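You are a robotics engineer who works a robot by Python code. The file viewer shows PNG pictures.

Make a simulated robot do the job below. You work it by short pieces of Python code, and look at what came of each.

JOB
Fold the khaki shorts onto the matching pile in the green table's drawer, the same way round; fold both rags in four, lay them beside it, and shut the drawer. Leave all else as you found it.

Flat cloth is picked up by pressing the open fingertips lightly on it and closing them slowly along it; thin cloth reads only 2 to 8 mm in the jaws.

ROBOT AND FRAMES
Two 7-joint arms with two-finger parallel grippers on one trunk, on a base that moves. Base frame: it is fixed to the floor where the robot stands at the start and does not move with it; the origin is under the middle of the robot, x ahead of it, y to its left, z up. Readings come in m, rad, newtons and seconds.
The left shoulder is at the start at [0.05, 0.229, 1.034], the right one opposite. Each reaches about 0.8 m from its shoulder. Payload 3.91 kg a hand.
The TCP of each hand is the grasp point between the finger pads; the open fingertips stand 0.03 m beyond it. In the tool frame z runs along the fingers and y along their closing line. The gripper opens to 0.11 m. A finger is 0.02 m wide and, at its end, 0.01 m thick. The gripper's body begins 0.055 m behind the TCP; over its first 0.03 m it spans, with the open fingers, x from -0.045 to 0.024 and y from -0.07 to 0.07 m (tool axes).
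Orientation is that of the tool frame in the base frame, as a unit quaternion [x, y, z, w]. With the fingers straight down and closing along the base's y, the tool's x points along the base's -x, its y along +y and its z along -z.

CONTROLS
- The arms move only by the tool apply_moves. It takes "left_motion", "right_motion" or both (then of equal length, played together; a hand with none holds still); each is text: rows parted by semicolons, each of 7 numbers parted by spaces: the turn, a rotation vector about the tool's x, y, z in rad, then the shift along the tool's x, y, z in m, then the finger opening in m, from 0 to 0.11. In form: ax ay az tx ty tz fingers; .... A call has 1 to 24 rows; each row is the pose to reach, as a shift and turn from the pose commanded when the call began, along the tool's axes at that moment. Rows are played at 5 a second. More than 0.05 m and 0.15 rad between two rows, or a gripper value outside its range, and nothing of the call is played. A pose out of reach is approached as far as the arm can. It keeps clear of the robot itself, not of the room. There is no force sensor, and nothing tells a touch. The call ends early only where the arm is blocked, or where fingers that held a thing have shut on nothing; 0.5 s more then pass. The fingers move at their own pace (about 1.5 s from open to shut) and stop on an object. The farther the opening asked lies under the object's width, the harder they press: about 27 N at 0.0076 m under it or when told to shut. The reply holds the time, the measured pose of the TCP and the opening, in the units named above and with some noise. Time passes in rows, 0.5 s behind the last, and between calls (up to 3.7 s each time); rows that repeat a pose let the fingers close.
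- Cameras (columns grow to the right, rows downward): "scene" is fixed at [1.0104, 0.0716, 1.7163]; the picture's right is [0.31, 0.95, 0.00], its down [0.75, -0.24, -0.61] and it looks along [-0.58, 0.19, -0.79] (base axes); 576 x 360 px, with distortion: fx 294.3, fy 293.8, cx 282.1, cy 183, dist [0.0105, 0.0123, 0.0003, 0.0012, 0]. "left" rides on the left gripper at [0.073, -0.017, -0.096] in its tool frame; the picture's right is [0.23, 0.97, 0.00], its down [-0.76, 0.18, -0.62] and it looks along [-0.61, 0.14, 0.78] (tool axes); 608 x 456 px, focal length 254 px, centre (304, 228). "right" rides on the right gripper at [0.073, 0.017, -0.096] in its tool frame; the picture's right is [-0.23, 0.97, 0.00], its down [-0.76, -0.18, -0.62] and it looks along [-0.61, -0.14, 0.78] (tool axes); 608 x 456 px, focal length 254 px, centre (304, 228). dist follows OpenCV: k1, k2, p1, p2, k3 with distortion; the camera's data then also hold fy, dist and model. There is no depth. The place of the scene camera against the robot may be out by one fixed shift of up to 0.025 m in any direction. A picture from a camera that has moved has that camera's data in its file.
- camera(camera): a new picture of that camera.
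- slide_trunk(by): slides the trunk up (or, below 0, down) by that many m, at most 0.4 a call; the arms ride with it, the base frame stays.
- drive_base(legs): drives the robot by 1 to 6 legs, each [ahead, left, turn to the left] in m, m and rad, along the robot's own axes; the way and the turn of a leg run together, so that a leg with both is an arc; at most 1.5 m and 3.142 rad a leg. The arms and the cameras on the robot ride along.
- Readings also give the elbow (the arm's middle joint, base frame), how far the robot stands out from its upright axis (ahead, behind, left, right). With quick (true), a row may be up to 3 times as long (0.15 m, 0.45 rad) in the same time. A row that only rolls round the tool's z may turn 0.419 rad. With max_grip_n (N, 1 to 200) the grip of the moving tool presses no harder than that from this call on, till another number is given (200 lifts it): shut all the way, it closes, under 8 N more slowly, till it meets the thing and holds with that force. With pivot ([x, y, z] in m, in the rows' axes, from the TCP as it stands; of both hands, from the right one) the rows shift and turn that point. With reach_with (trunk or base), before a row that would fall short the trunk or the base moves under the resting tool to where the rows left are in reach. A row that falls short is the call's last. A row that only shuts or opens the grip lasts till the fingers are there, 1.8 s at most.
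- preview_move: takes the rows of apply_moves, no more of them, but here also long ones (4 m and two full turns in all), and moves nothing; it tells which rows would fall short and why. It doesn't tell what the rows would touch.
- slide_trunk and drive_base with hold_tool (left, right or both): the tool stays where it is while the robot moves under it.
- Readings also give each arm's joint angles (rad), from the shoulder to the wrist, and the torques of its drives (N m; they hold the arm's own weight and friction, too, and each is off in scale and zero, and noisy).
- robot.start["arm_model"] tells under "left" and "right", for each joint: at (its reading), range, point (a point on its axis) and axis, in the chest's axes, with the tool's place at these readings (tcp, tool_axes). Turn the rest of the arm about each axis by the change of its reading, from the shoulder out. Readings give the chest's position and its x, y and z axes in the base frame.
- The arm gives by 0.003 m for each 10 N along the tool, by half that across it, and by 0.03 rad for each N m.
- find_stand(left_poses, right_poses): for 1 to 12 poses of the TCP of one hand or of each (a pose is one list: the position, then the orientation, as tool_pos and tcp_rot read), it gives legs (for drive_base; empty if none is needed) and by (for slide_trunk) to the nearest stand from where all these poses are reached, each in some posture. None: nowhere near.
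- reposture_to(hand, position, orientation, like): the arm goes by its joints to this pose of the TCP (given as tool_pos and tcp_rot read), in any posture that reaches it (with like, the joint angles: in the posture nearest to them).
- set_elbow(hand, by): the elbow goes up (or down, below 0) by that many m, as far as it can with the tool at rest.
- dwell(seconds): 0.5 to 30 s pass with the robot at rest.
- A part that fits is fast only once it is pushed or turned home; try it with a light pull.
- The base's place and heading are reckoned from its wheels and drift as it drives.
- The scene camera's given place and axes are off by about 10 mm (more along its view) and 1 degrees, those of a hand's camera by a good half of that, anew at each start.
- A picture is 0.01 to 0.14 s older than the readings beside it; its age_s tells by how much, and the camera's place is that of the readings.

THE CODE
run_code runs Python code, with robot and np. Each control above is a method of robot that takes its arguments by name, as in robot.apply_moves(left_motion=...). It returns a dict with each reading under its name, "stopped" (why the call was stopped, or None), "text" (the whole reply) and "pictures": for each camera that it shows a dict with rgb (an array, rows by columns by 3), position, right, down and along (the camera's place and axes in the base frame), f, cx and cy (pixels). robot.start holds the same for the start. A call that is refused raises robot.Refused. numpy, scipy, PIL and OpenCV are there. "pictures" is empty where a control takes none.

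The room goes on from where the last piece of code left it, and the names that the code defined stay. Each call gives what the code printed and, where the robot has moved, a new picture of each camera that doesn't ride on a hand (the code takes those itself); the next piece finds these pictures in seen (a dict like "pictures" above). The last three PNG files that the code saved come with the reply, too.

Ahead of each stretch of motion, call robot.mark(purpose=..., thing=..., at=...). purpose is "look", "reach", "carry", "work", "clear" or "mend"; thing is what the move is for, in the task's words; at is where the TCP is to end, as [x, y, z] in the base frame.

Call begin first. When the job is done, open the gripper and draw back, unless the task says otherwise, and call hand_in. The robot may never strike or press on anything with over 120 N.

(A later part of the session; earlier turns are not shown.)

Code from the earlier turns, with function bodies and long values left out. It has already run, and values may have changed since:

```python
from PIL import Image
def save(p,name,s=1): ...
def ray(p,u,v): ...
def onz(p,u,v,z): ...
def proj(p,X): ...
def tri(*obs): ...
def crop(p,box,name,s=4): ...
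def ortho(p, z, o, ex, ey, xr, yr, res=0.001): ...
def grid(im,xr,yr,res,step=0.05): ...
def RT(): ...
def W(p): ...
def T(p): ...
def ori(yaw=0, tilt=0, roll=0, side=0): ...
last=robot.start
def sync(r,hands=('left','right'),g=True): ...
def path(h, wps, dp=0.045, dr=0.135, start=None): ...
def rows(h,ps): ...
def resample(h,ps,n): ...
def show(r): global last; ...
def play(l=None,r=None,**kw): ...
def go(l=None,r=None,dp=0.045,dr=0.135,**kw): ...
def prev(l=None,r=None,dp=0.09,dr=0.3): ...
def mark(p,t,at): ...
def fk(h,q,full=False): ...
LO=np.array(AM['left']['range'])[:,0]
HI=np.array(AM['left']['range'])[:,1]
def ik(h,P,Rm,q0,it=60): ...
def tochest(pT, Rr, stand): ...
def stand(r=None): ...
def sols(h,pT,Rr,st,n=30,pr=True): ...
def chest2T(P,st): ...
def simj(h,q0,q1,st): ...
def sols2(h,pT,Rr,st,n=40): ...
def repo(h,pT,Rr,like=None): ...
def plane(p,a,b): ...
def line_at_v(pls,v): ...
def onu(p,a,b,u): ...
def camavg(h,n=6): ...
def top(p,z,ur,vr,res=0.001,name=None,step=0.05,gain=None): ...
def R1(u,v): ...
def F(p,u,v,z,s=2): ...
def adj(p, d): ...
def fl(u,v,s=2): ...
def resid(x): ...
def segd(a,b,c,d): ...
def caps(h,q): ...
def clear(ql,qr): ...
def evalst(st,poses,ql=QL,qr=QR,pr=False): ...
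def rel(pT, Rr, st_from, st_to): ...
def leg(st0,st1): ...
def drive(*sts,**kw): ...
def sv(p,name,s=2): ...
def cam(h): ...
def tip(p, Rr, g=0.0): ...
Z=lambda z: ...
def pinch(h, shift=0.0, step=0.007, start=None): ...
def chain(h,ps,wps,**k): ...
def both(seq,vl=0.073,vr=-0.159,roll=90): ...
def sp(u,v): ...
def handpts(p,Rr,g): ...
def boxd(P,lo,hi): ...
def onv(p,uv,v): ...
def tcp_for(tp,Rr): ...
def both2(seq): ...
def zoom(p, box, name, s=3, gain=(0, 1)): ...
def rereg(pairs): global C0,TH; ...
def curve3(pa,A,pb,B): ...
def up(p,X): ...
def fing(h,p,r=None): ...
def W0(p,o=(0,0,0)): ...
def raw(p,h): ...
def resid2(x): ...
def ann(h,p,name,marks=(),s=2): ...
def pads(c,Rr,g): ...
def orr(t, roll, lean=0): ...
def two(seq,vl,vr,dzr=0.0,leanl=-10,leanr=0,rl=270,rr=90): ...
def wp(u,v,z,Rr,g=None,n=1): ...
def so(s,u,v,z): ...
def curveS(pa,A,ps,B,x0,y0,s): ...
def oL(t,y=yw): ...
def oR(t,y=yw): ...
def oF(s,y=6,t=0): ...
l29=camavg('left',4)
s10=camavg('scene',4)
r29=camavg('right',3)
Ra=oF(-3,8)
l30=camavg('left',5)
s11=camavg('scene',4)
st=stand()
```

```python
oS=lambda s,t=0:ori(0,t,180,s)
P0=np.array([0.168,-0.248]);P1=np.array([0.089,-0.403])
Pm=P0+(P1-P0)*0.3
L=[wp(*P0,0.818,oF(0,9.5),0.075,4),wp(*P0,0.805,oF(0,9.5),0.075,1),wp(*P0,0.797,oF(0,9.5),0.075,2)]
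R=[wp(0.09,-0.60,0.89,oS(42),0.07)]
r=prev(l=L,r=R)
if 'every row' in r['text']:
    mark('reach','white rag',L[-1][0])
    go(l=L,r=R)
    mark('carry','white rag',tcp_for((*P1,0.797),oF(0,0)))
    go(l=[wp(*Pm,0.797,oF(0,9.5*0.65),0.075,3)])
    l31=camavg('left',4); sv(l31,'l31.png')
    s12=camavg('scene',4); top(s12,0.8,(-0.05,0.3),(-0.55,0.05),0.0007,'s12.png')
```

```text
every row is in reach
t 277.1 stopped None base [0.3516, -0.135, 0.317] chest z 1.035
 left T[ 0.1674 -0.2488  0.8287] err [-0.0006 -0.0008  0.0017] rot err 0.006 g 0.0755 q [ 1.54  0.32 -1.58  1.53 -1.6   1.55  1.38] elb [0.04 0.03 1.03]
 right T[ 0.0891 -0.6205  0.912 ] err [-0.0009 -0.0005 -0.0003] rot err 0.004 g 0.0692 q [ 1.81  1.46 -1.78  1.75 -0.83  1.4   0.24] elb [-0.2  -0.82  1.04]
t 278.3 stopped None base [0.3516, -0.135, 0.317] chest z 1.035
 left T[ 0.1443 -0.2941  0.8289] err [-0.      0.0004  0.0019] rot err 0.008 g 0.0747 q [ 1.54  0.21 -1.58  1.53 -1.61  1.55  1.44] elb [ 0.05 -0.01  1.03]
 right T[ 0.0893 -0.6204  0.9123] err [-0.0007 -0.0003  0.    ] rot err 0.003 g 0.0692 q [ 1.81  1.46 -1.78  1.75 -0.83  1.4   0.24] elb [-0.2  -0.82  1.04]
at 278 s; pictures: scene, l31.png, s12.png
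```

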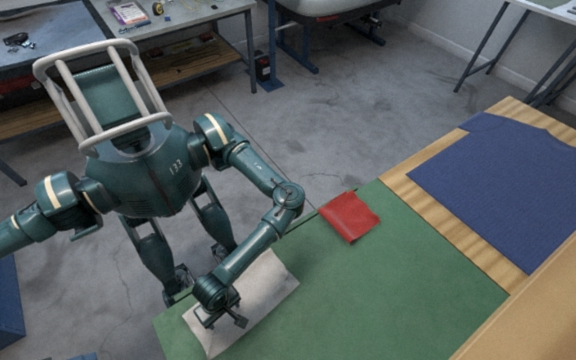

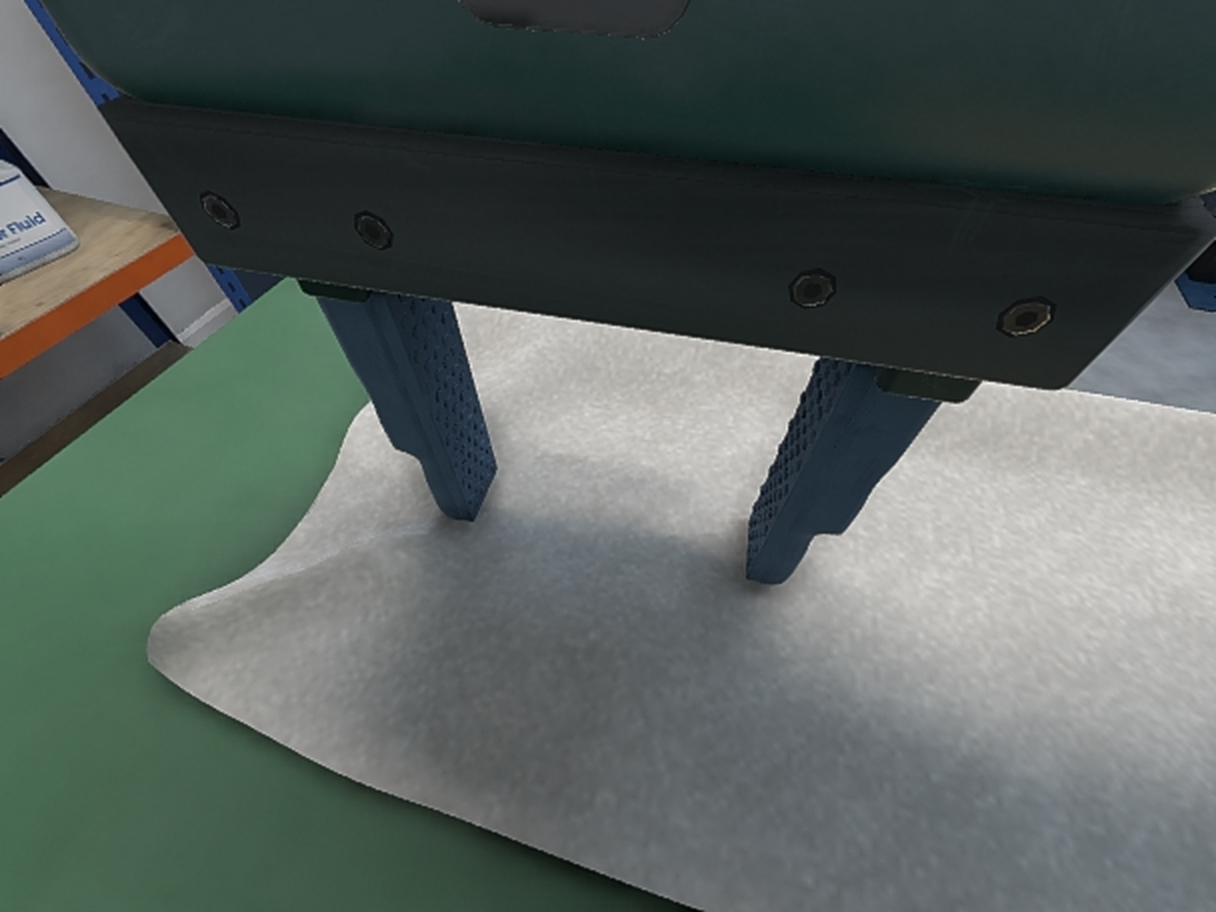

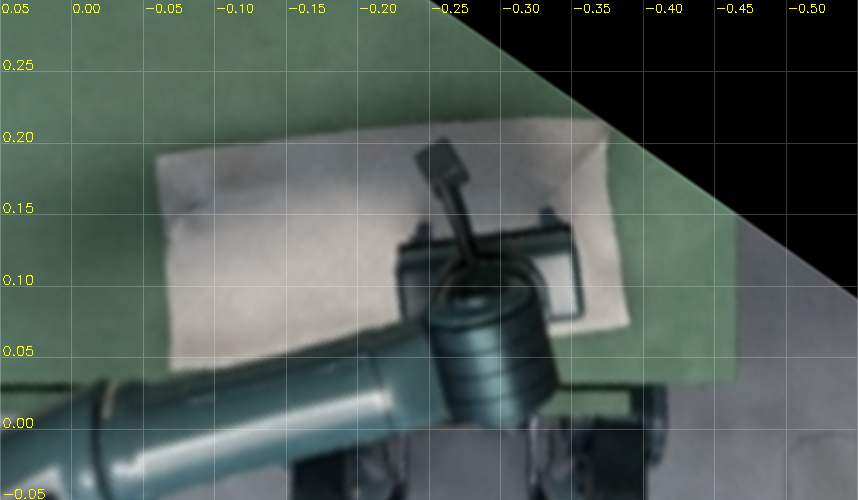

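```python
P1=np.array([0.0895,-0.402])
go(l=[wp(*P1,0.797,oF(0,0.5),0.075,5)])
l32=camavg('left',4); sv(l32,'l32.png')
r32=camavg('right',4); sv(r32,'r32.png')
s13=camavg('scene',4); top(s13,0.8,(-0.05,0.3),(-0.55,0.05),0.0007,'s13.png')
```

```text
t 279.8 stopped None base [0.3516, -0.135, 0.317] chest z 1.035
 left T[ 0.09   -0.4019  0.8291] err [0.0005 0.0001 0.0021] rot err 0.006 g 0.0747 q [ 1.54 -0.1  -1.58  1.4  -1.61  1.56  1.51] elb [ 0.05 -0.1   1.02]
 right T[ 0.0892 -0.6203  0.9123] err [-0.0008 -0.0002  0.    ] rot err 0.003 g 0.0692 q [ 1.81  1.46 -1.78  1.75 -0.83  1.4   0.24] elb [-0.2  -0.82  1.04]
at 280 s; pictures: scene, l32.png, r32.png, s13.png
```

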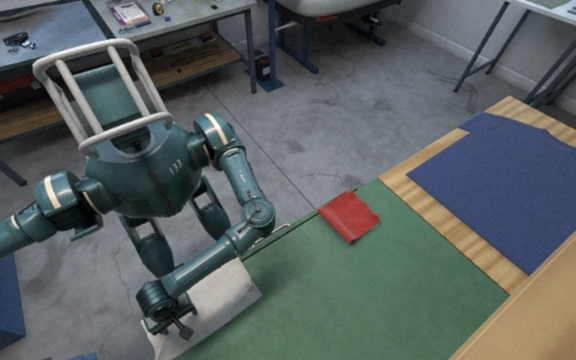

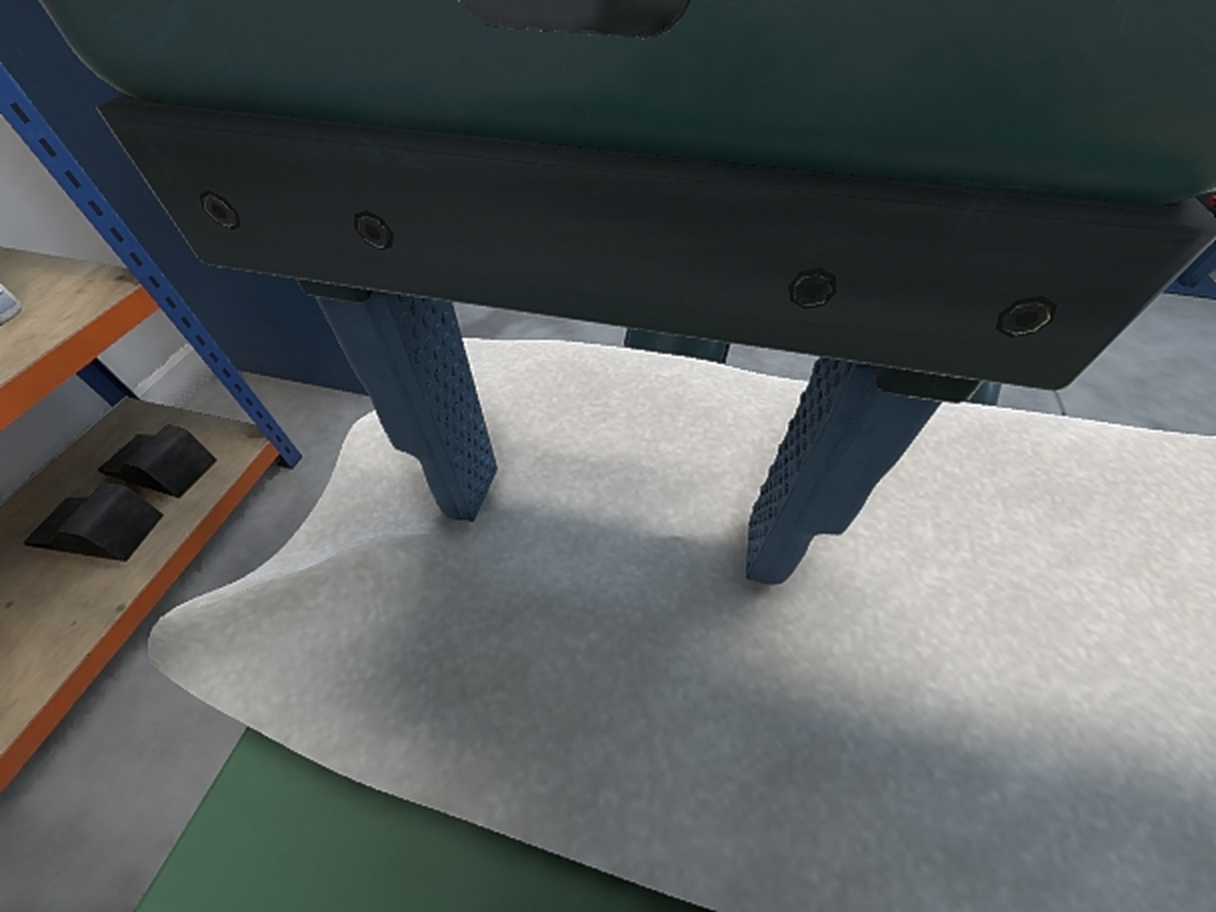

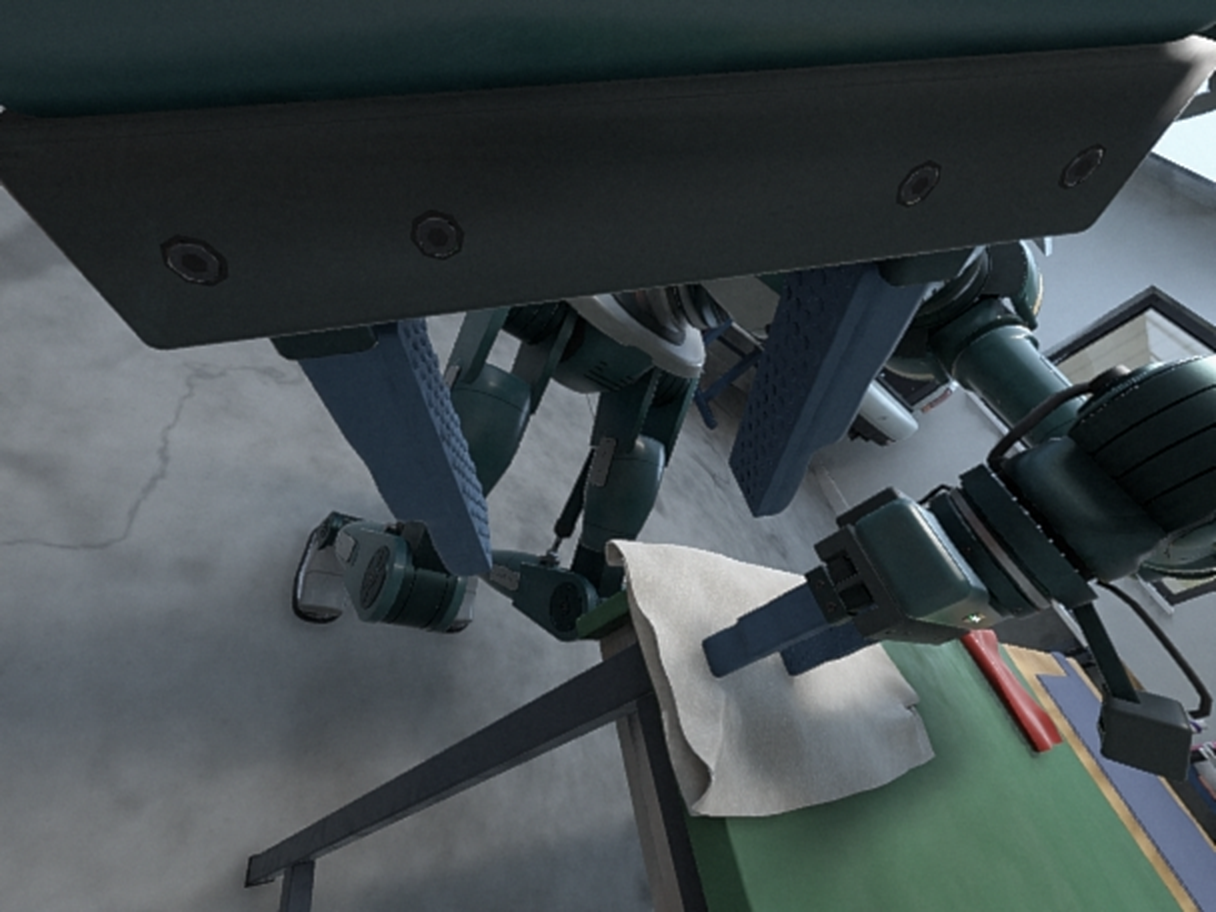

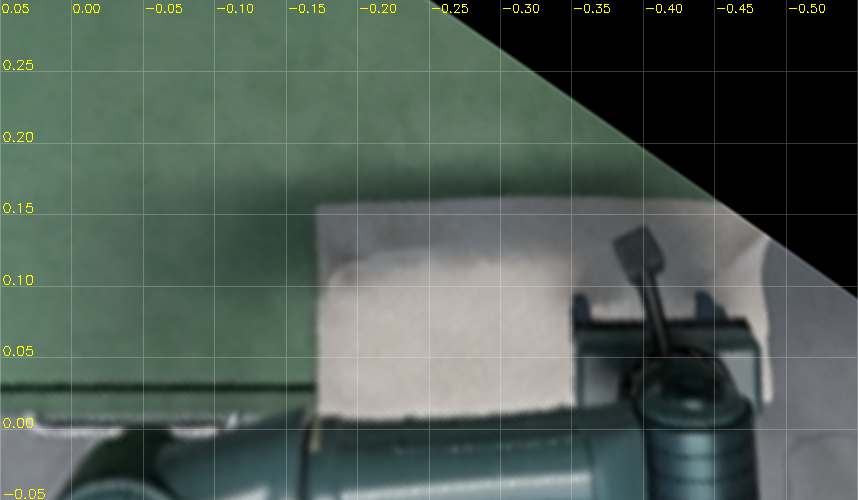

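```python
print('table edge',F(r32,722,818,0.797),F(r32,745,905,0.797),F(l32,245,730,0.797),F(l32,140,905,0.797))
cS=np.array([0.092,-0.453,0.812])
Lp=path('left',[wp(*P1,0.83,oF(0,0.5),0.075,2),wp(0.075,-0.30,0.90,ori(0,5,172),0.07),wp(0.03,0.10,0.97,ori(-10,25,120),0.06)])
Rp=path('right',[(None,None,0.07,3),wp(0.092,-0.54,0.83,oS(42),0.085,5),wp(0.092,-0.495,0.812,oS(42),0.085,len(Lp)-8)])
print(len(Lp),len(Rp))
r=robot.preview_move(left_motion=rows('left',Lp),right_motion=rows('right',Rp));print(r['text'])
if 'every row' in r['text']:
    mark('reach','white rag',tcp_for(cS,oS(42)))
    play(Lp,Rp)
    r33=camavg('right',4); sv(r33,'r33.png')
    s14=camavg('scene',4); top(s14,0.8,(-0.05,0.3),(-0.55,0.05),0.0007,'s14.png')
```

```text
table edge [ 0.1621 -0.4719  0.797 ] [ 0.1912 -0.4737  0.797 ] [ 0.1603 -0.4691  0.797 ] [ 0.1904 -0.4689  0.797 ]
15 15
every row is in reach
t 283.6 stopped None base [0.3516, -0.135, 0.317] chest z 1.035
 left T[0.0172 0.1022 0.9964] err [-0.0003 -0.     -0.0008] rot err 0.006 g 0.0596 q [ 1.79  1.74 -1.23  2.28 -1.39  1.61  1.44] elb [-0.29  0.26  1.03]
 right T[ 0.0921 -0.5156  0.8344] err [ 0.0001 -0.0005  0.0001] rot err 0.004 g 0.0855 q [ 1.76  1.28 -1.99  1.94 -0.9   0.96  0.34] elb [-0.15 -0.8   1.05]
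at 284 s; pictures: scene, r33.png, s14.png
```

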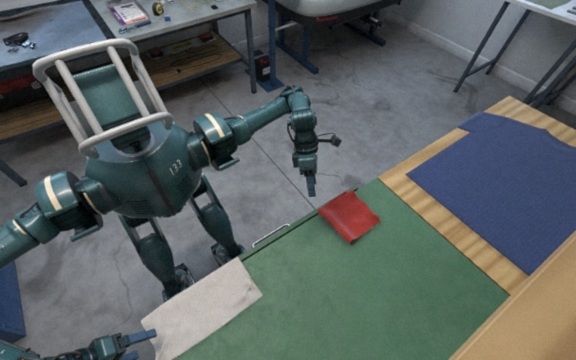

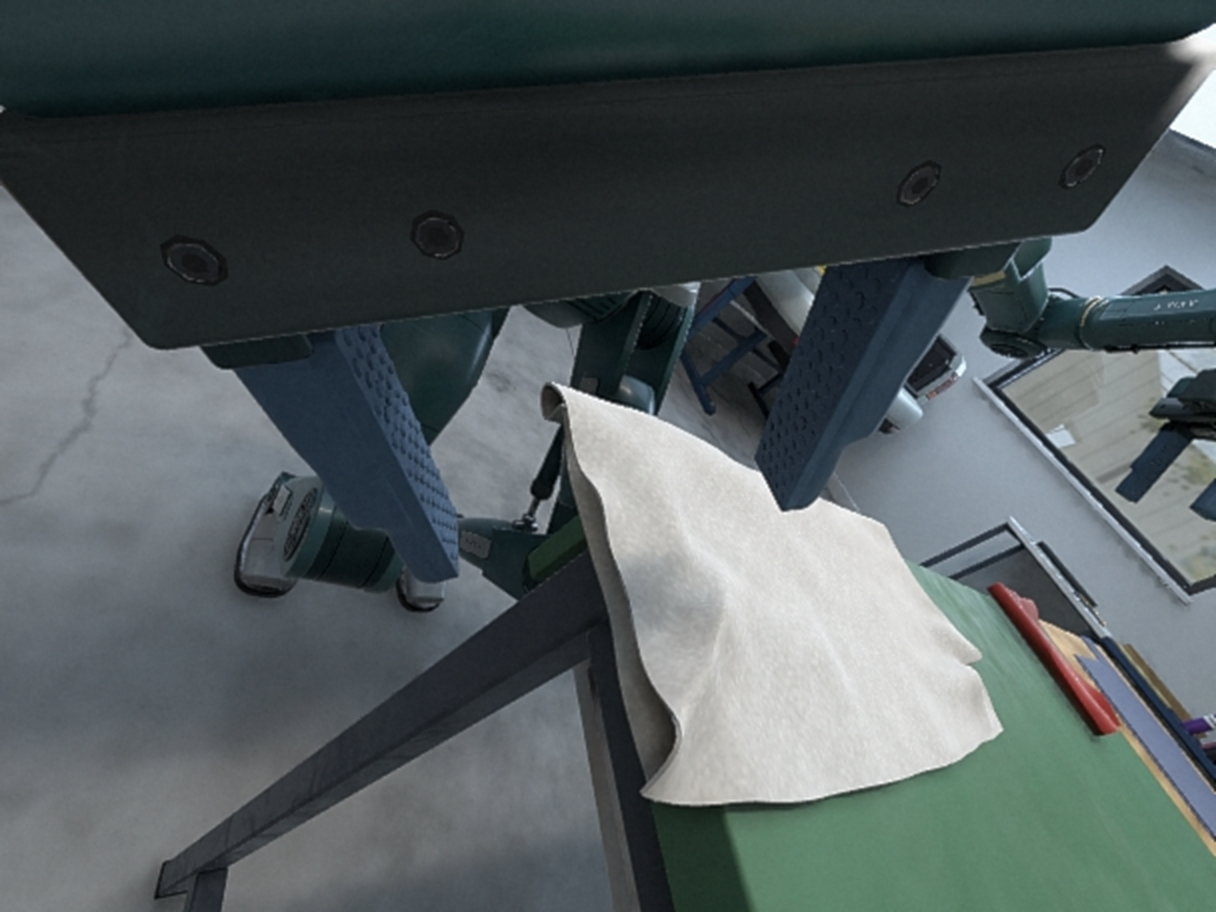

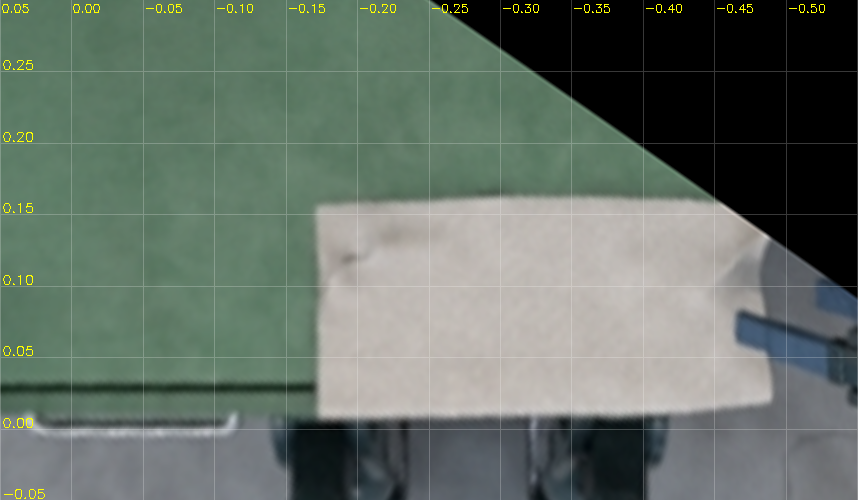

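```python
zoom(r32,(580,520,780,900),'a.png',3,(0,1.6)); zoom(r33,(520,370,780,900),'b.png',2,(0,1.6))
def plane(p,a,b):
    o,d1=ray(p,*fl(*a));_,d2=ray(p,*fl(*b));n=np.cross(d1,d2);return o,n/np.linalg.norm(n)
def hitplane(p,a,pl):
    o,d=ray(p,*fl(*a));return T(o+d*np.dot(pl[0]-o,pl[1])/np.dot(d,pl[1]))
pl=plane(r32,(722,818),(745,905))
print([hitplane(r33,a,pl).round(4) for a in [(722,812),(752,905)]])
print(F(r33,722,812,0.797),F(r33,752,905,0.797))
print([F(r33,*a,0.797).round(4) for a in [(570,490),(590,560),(612,650),(628,720),(645,775)]])
```

```text
[array([ 0.1669, -0.6982,  0.9674]), array([ 0.1604, -0.631 ,  0.917 ])]
[ 0.1639 -0.47    0.797 ] [ 0.1811 -0.4693  0.797 ]
[array([ 0.0767, -0.4972,  0.797 ]), array([ 0.1007, -0.4954,  0.797 ]), array([ 0.1262, -0.4948,  0.797 ]), array([ 0.1426, -0.4948,  0.797 ]), array([ 0.1539, -0.4934,  0.797 ])]
at 284 s; pictures: a.png, b.png
```

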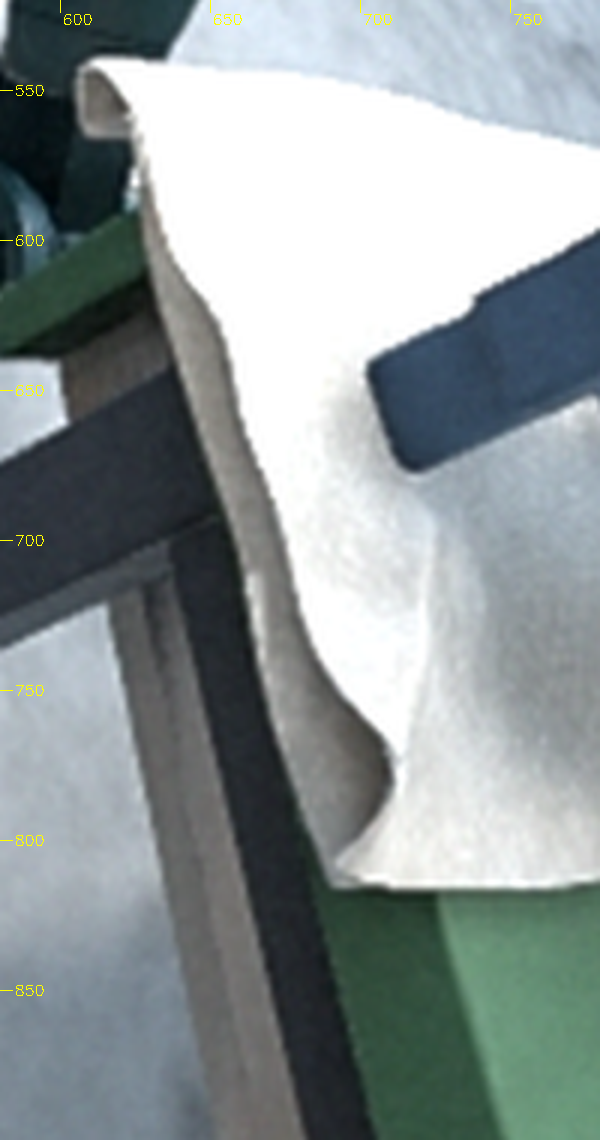

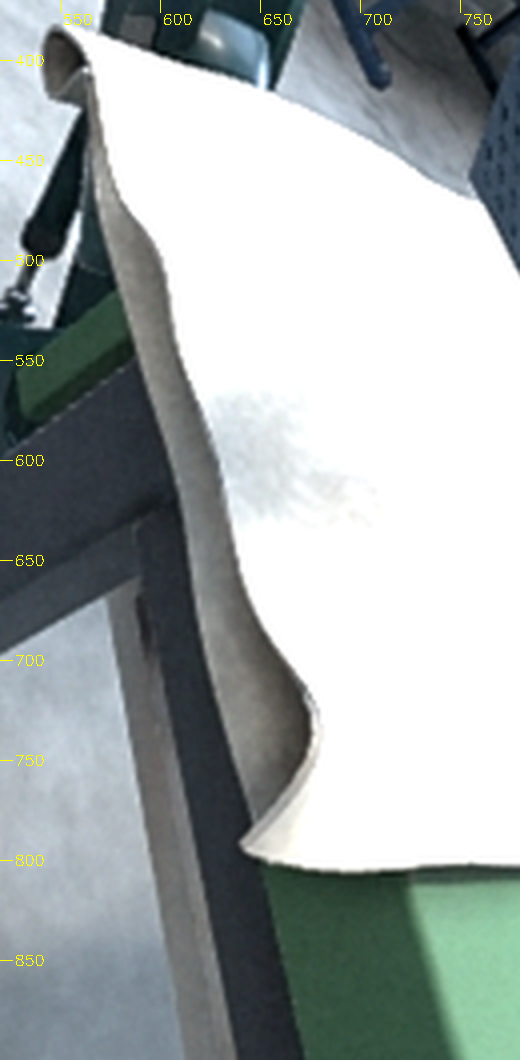

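```python
cS=np.array([0.092,-0.459,0.812])
mark('reach','white rag',tcp_for(cS,oS(42)))
go(r=[wp(*cS,oS(42),0.085,2),wp(*cS,oS(42),0.0,7),(None,None,0.0)])
r34=camavg('right',4); sv(r34,'r34.png')
```

```text
t 292.3 stopped None base [0.3516, -0.135, 0.317] chest z 1.035
 left T[0.0173 0.1018 0.9964] err [-0.0002 -0.0004 -0.0008] rot err 0.002 g 0.0596 q [ 1.79  1.74 -1.23  2.28 -1.39  1.61  1.45] elb [-0.29  0.26  1.03]
 right T[ 0.0918 -0.4788  0.8342] err [-0.0002  0.0002 -0.0001] rot err 0.003 g 0.0030 q [ 1.75  1.21 -1.98  1.98 -0.94  0.88  0.45] elb [-0.13 -0.79  1.05]
at 292 s; pictures: scene, r34.png
```

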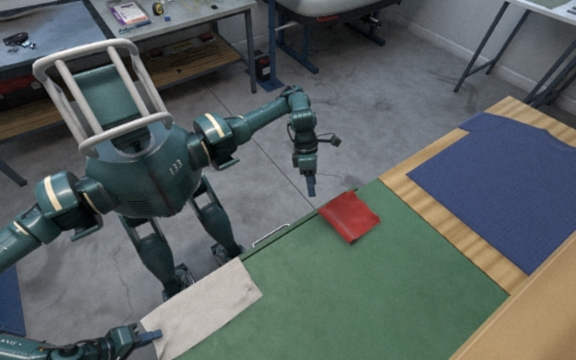

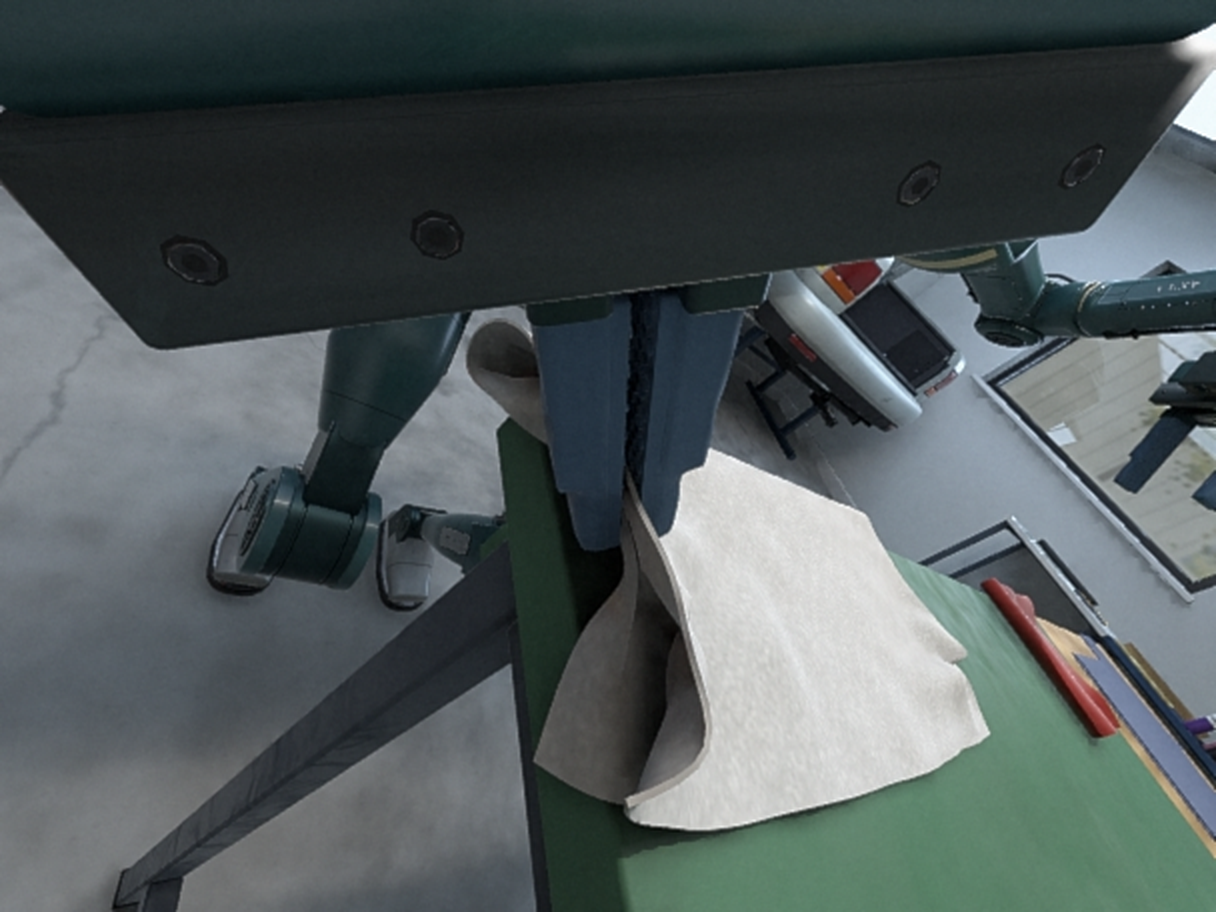

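```python
s15=camavg('scene',4); a=top(s15,0.8,(-0.05,0.25),(-0.52,-0.05),0.0007)
R=[wp(0.092,-0.445,0.853,oS(35),None,2),wp(0.092,-0.40,0.905,oS(22),None,2),wp(0.091,-0.333,0.925,oS(6),None,3),wp(0.09,-0.265,0.905,oS(-8),None,3),wp(0.09,-0.22,0.865,oS(-16),None,3)]
r=prev(r=R+[wp(0.09,-0.195,0.815,oS(-18))])
if 'every row' in r['text']:
    mark('work','white rag',tcp_for((0.09,-0.2,0.815),oS(-18)))
    go(r=R)
    r35=camavg('right',4); sv(r35,'r35.png')
    s16=camavg('scene',4); b=top(s16,0.8,(-0.05,0.25),(-0.52,-0.05),0.0007); Image.fromarray(np.vstack([a,b])).save('t.png')
    l35=camavg('left',3); sv(l35,'l35.png')
```

```text
every row is in reach
t 295.4 stopped None base [0.3516, -0.135, 0.317] chest z 1.034
 left T[0.0174 0.1019 0.9969] err [-0.0001 -0.0003 -0.0003] rot err 0.002 g 0.0596 q [ 1.79  1.74 -1.22  2.28 -1.39  1.61  1.45] elb [-0.29  0.26  1.03]
 right T[ 0.0896 -0.212   0.8945] err [-0.0004 -0.0003  0.0007] rot err 0.004 g 0.0030 q [ 2.07 -0.19 -2.    1.38 -1.    1.48  1.35] elb [ 0.01 -0.43  1.17]
at 296 s; pictures: scene, r35.png, t.png, l35.png
```

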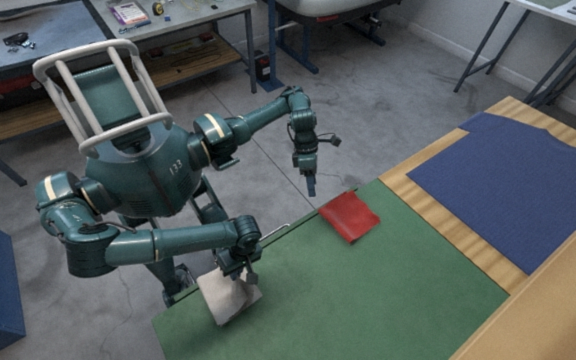

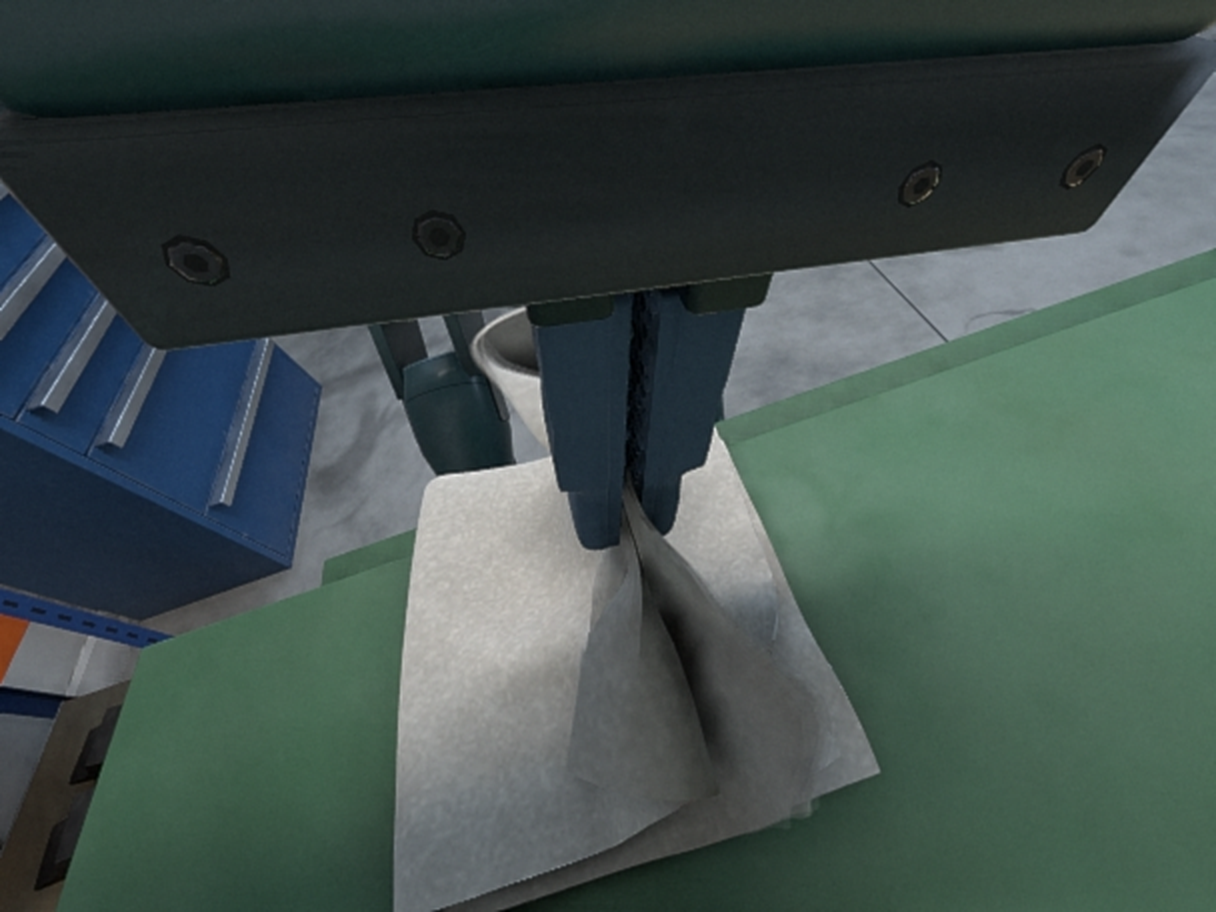

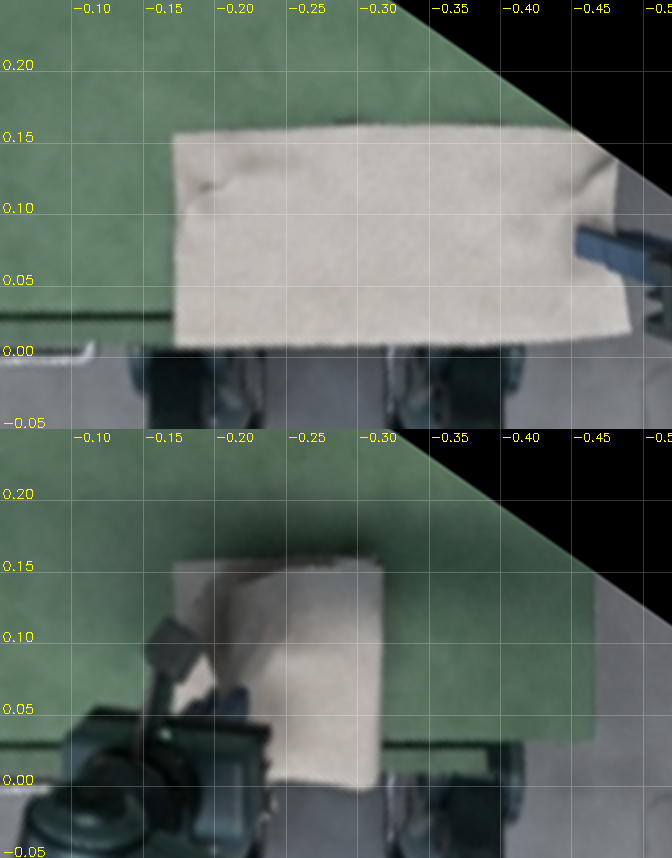

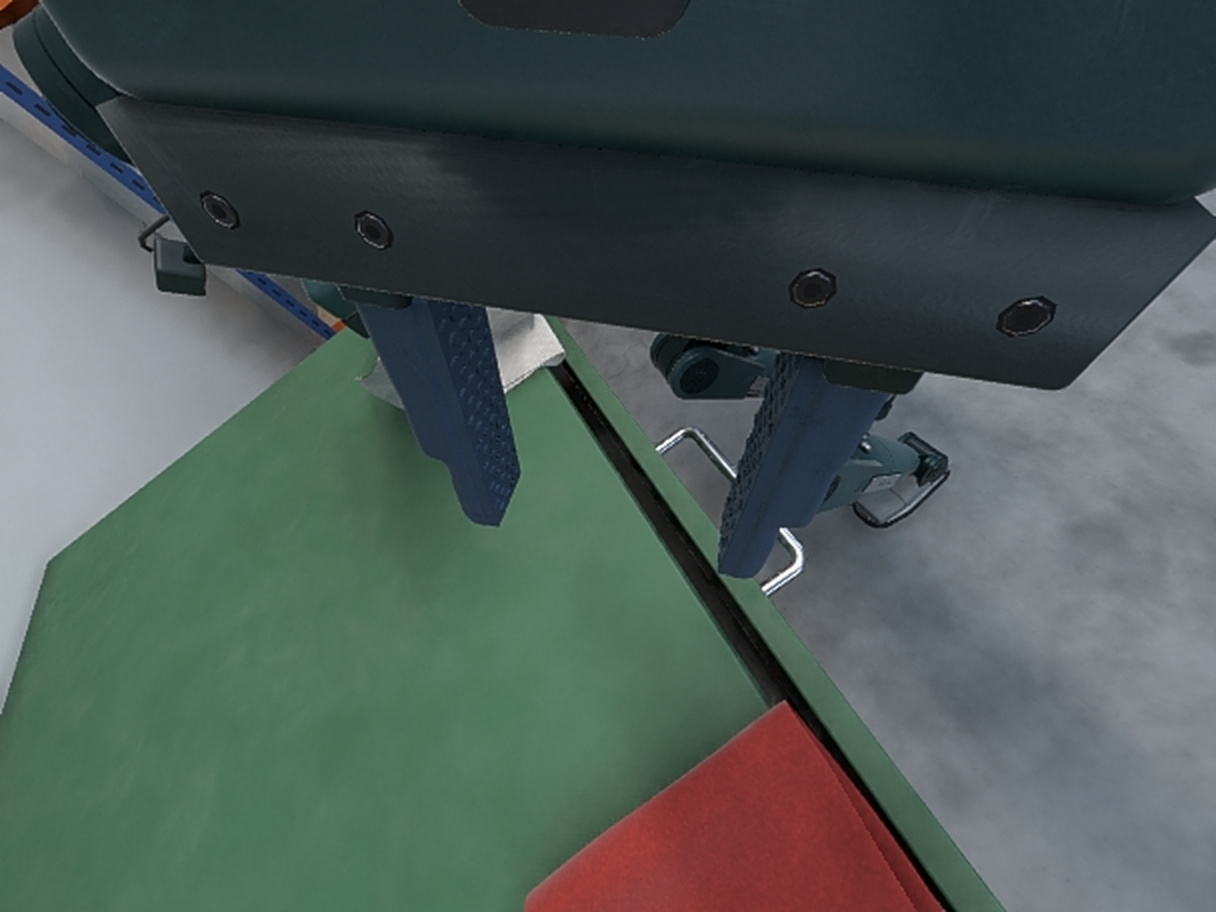

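```python
r35=camavg('right',4); sv(r35,'r35.png')
s16=camavg('scene',6); Image.fromarray(s16['rgb']).crop((180,240,290,340)).resize((1100,1000),Image.LANCZOS).save('s16.png')
print(F(r35,879,771,0.798),F(r35,717,428,0.80),F(r35,400,700,0.81))
```

```text
[ 0.1616 -0.1755  0.798 ] [ 0.0279 -0.1758  0.8   ] [ 0.1038 -0.3227  0.81  ]
at 296 s; pictures: r35.png, s16.png
```

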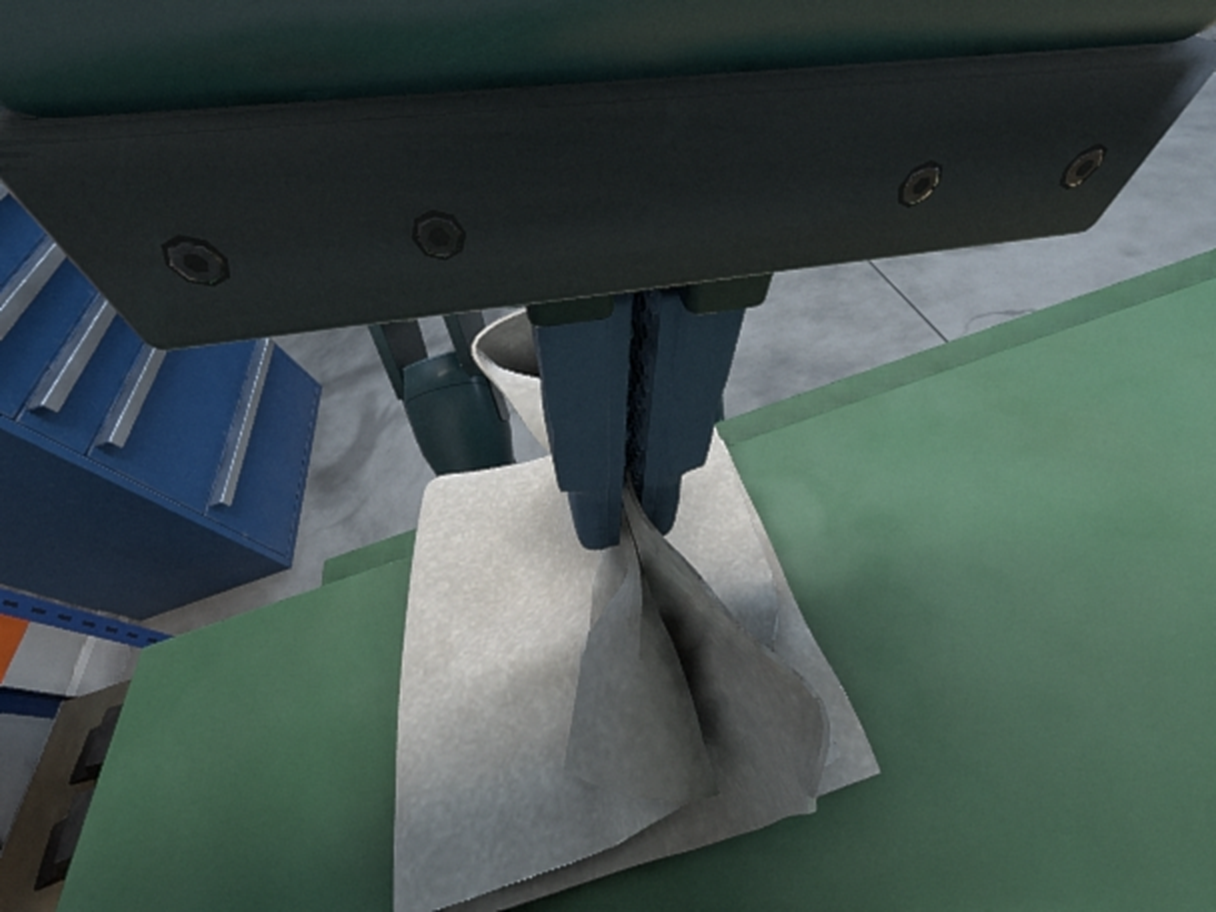

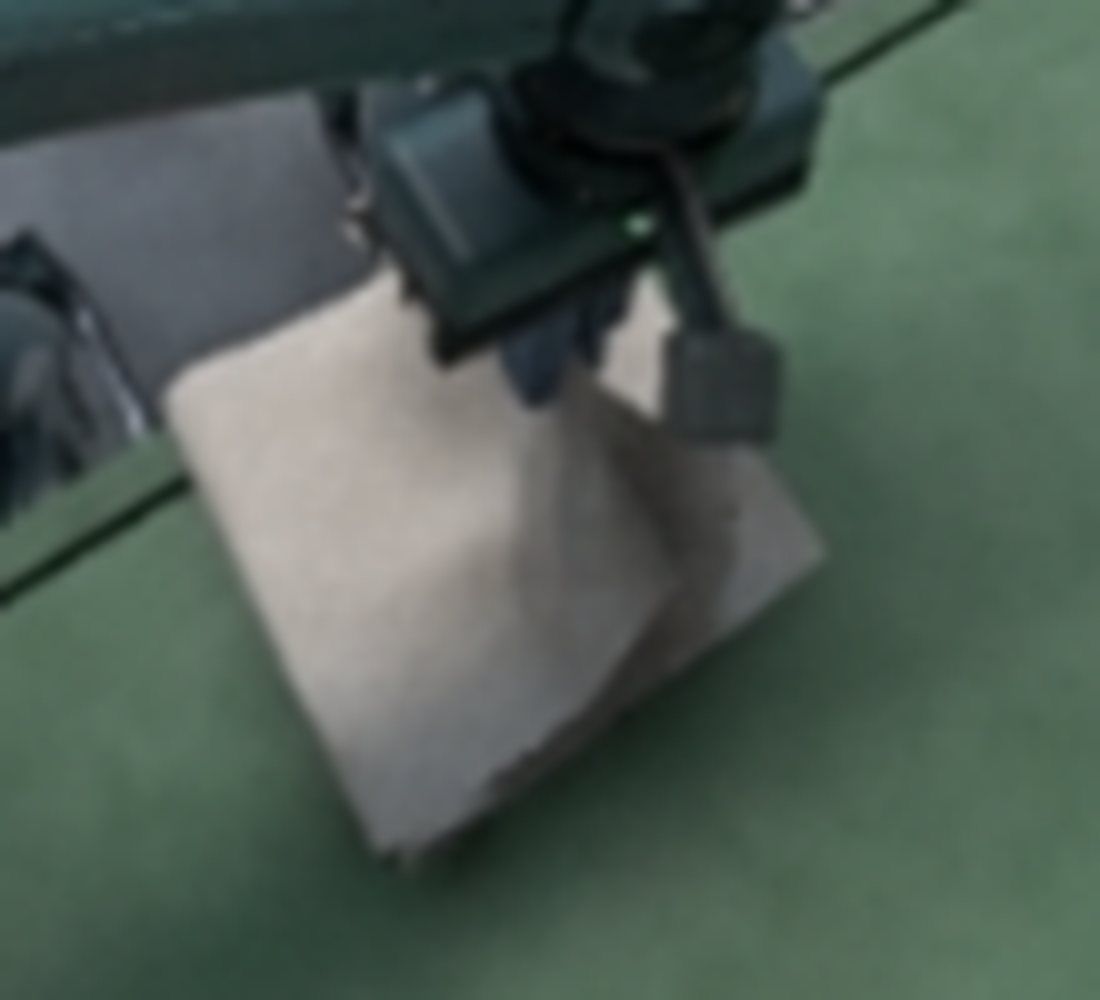

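```python
R=[wp(0.091,-0.205,0.84,oS(-20),None,2),wp(0.091,-0.199,0.820,oS(-23),None,2)]
R2=[wp(0.091,-0.194,0.820,oS(-22),0.014),wp(0.091,-0.184,0.821,oS(-18),0.028,2),wp(0.091,-0.16,0.824,oS(-10),0.034,2),wp(0.088,-0.155,0.86,oS(-4),0.045,2),wp(0.06,-0.21,0.92,ori(0,8,165,0),0.06,3)]
r=prev(r=R+R2)
if 'every row' in r['text']:
    go(r=R)
    r36=camavg('right',3); sv(r36,'r36.png')
```

```text
every row is in reach
t 297.6 stopped None base [0.3517, -0.135, 0.317] chest z 1.034
 left T[0.0175 0.1022 0.9968] err [-0.     -0.     -0.0004] rot err 0.004 g 0.0596 q [ 1.79  1.74 -1.22  2.28 -1.39  1.62  1.45] elb [-0.29  0.26  1.03]
 right T[ 0.0909 -0.1868  0.8479] err [-0.0001  0.0005  0.0003] rot err 0.006 g 0.0030 q [ 1.91 -0.35 -2.02  1.18 -1.11  1.6   1.37] elb [ 0.01 -0.39  1.12]
at 298 s; pictures: scene, r36.png
```

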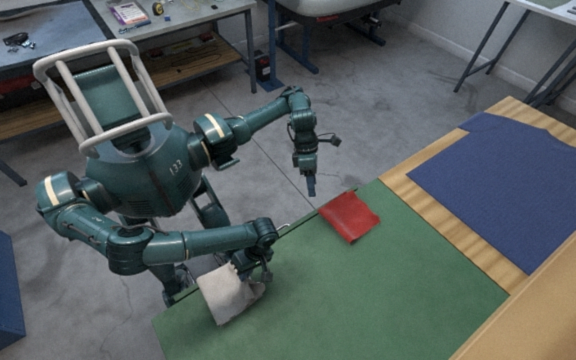

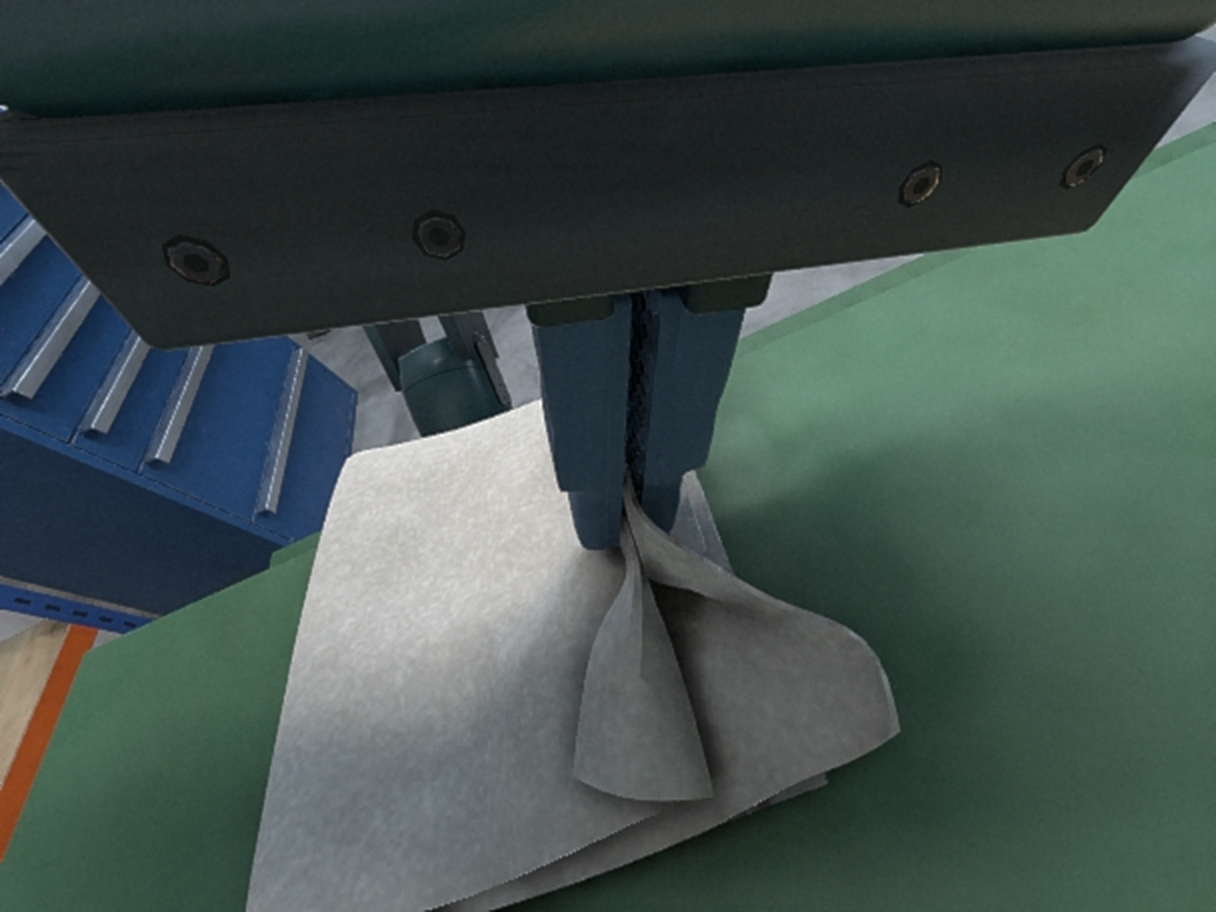

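```python
R2=[wp(0.091,-0.194,0.821,oS(-22),0.014),wp(0.095,-0.182,0.822,oS(-18),0.026,2),wp(0.108,-0.152,0.824,oS(-8),0.03,3),wp(0.104,-0.148,0.865,oS(-3),0.04,2)]
r=prev(r=R2)
if 'every row' in r['text']:
    mark('clear','white rag',R2[-1][0])
    go(r=R2)
    r37=camavg('right',3); sv(r37,'r37.png')
```

```text
every row is in reach
t 299.7 stopped None base [0.3516, -0.135, 0.317] chest z 1.034
 left T[0.0172 0.1022 0.9967] err [-0.0003 -0.     -0.0005] rot err 0.004 g 0.0596 q [ 1.79  1.74 -1.22  2.28 -1.39  1.61  1.45] elb [-0.29  0.26  1.03]
 right T[ 0.1033 -0.1467  0.8957] err [-0.0007 -0.0003  0.0007] rot err 0.005 g 0.0400 q [ 1.95 -0.23 -1.86  1.23 -1.1   1.41  1.35] elb [ 0.02 -0.42  1.14]
at 300 s; pictures: scene, r37.png
```

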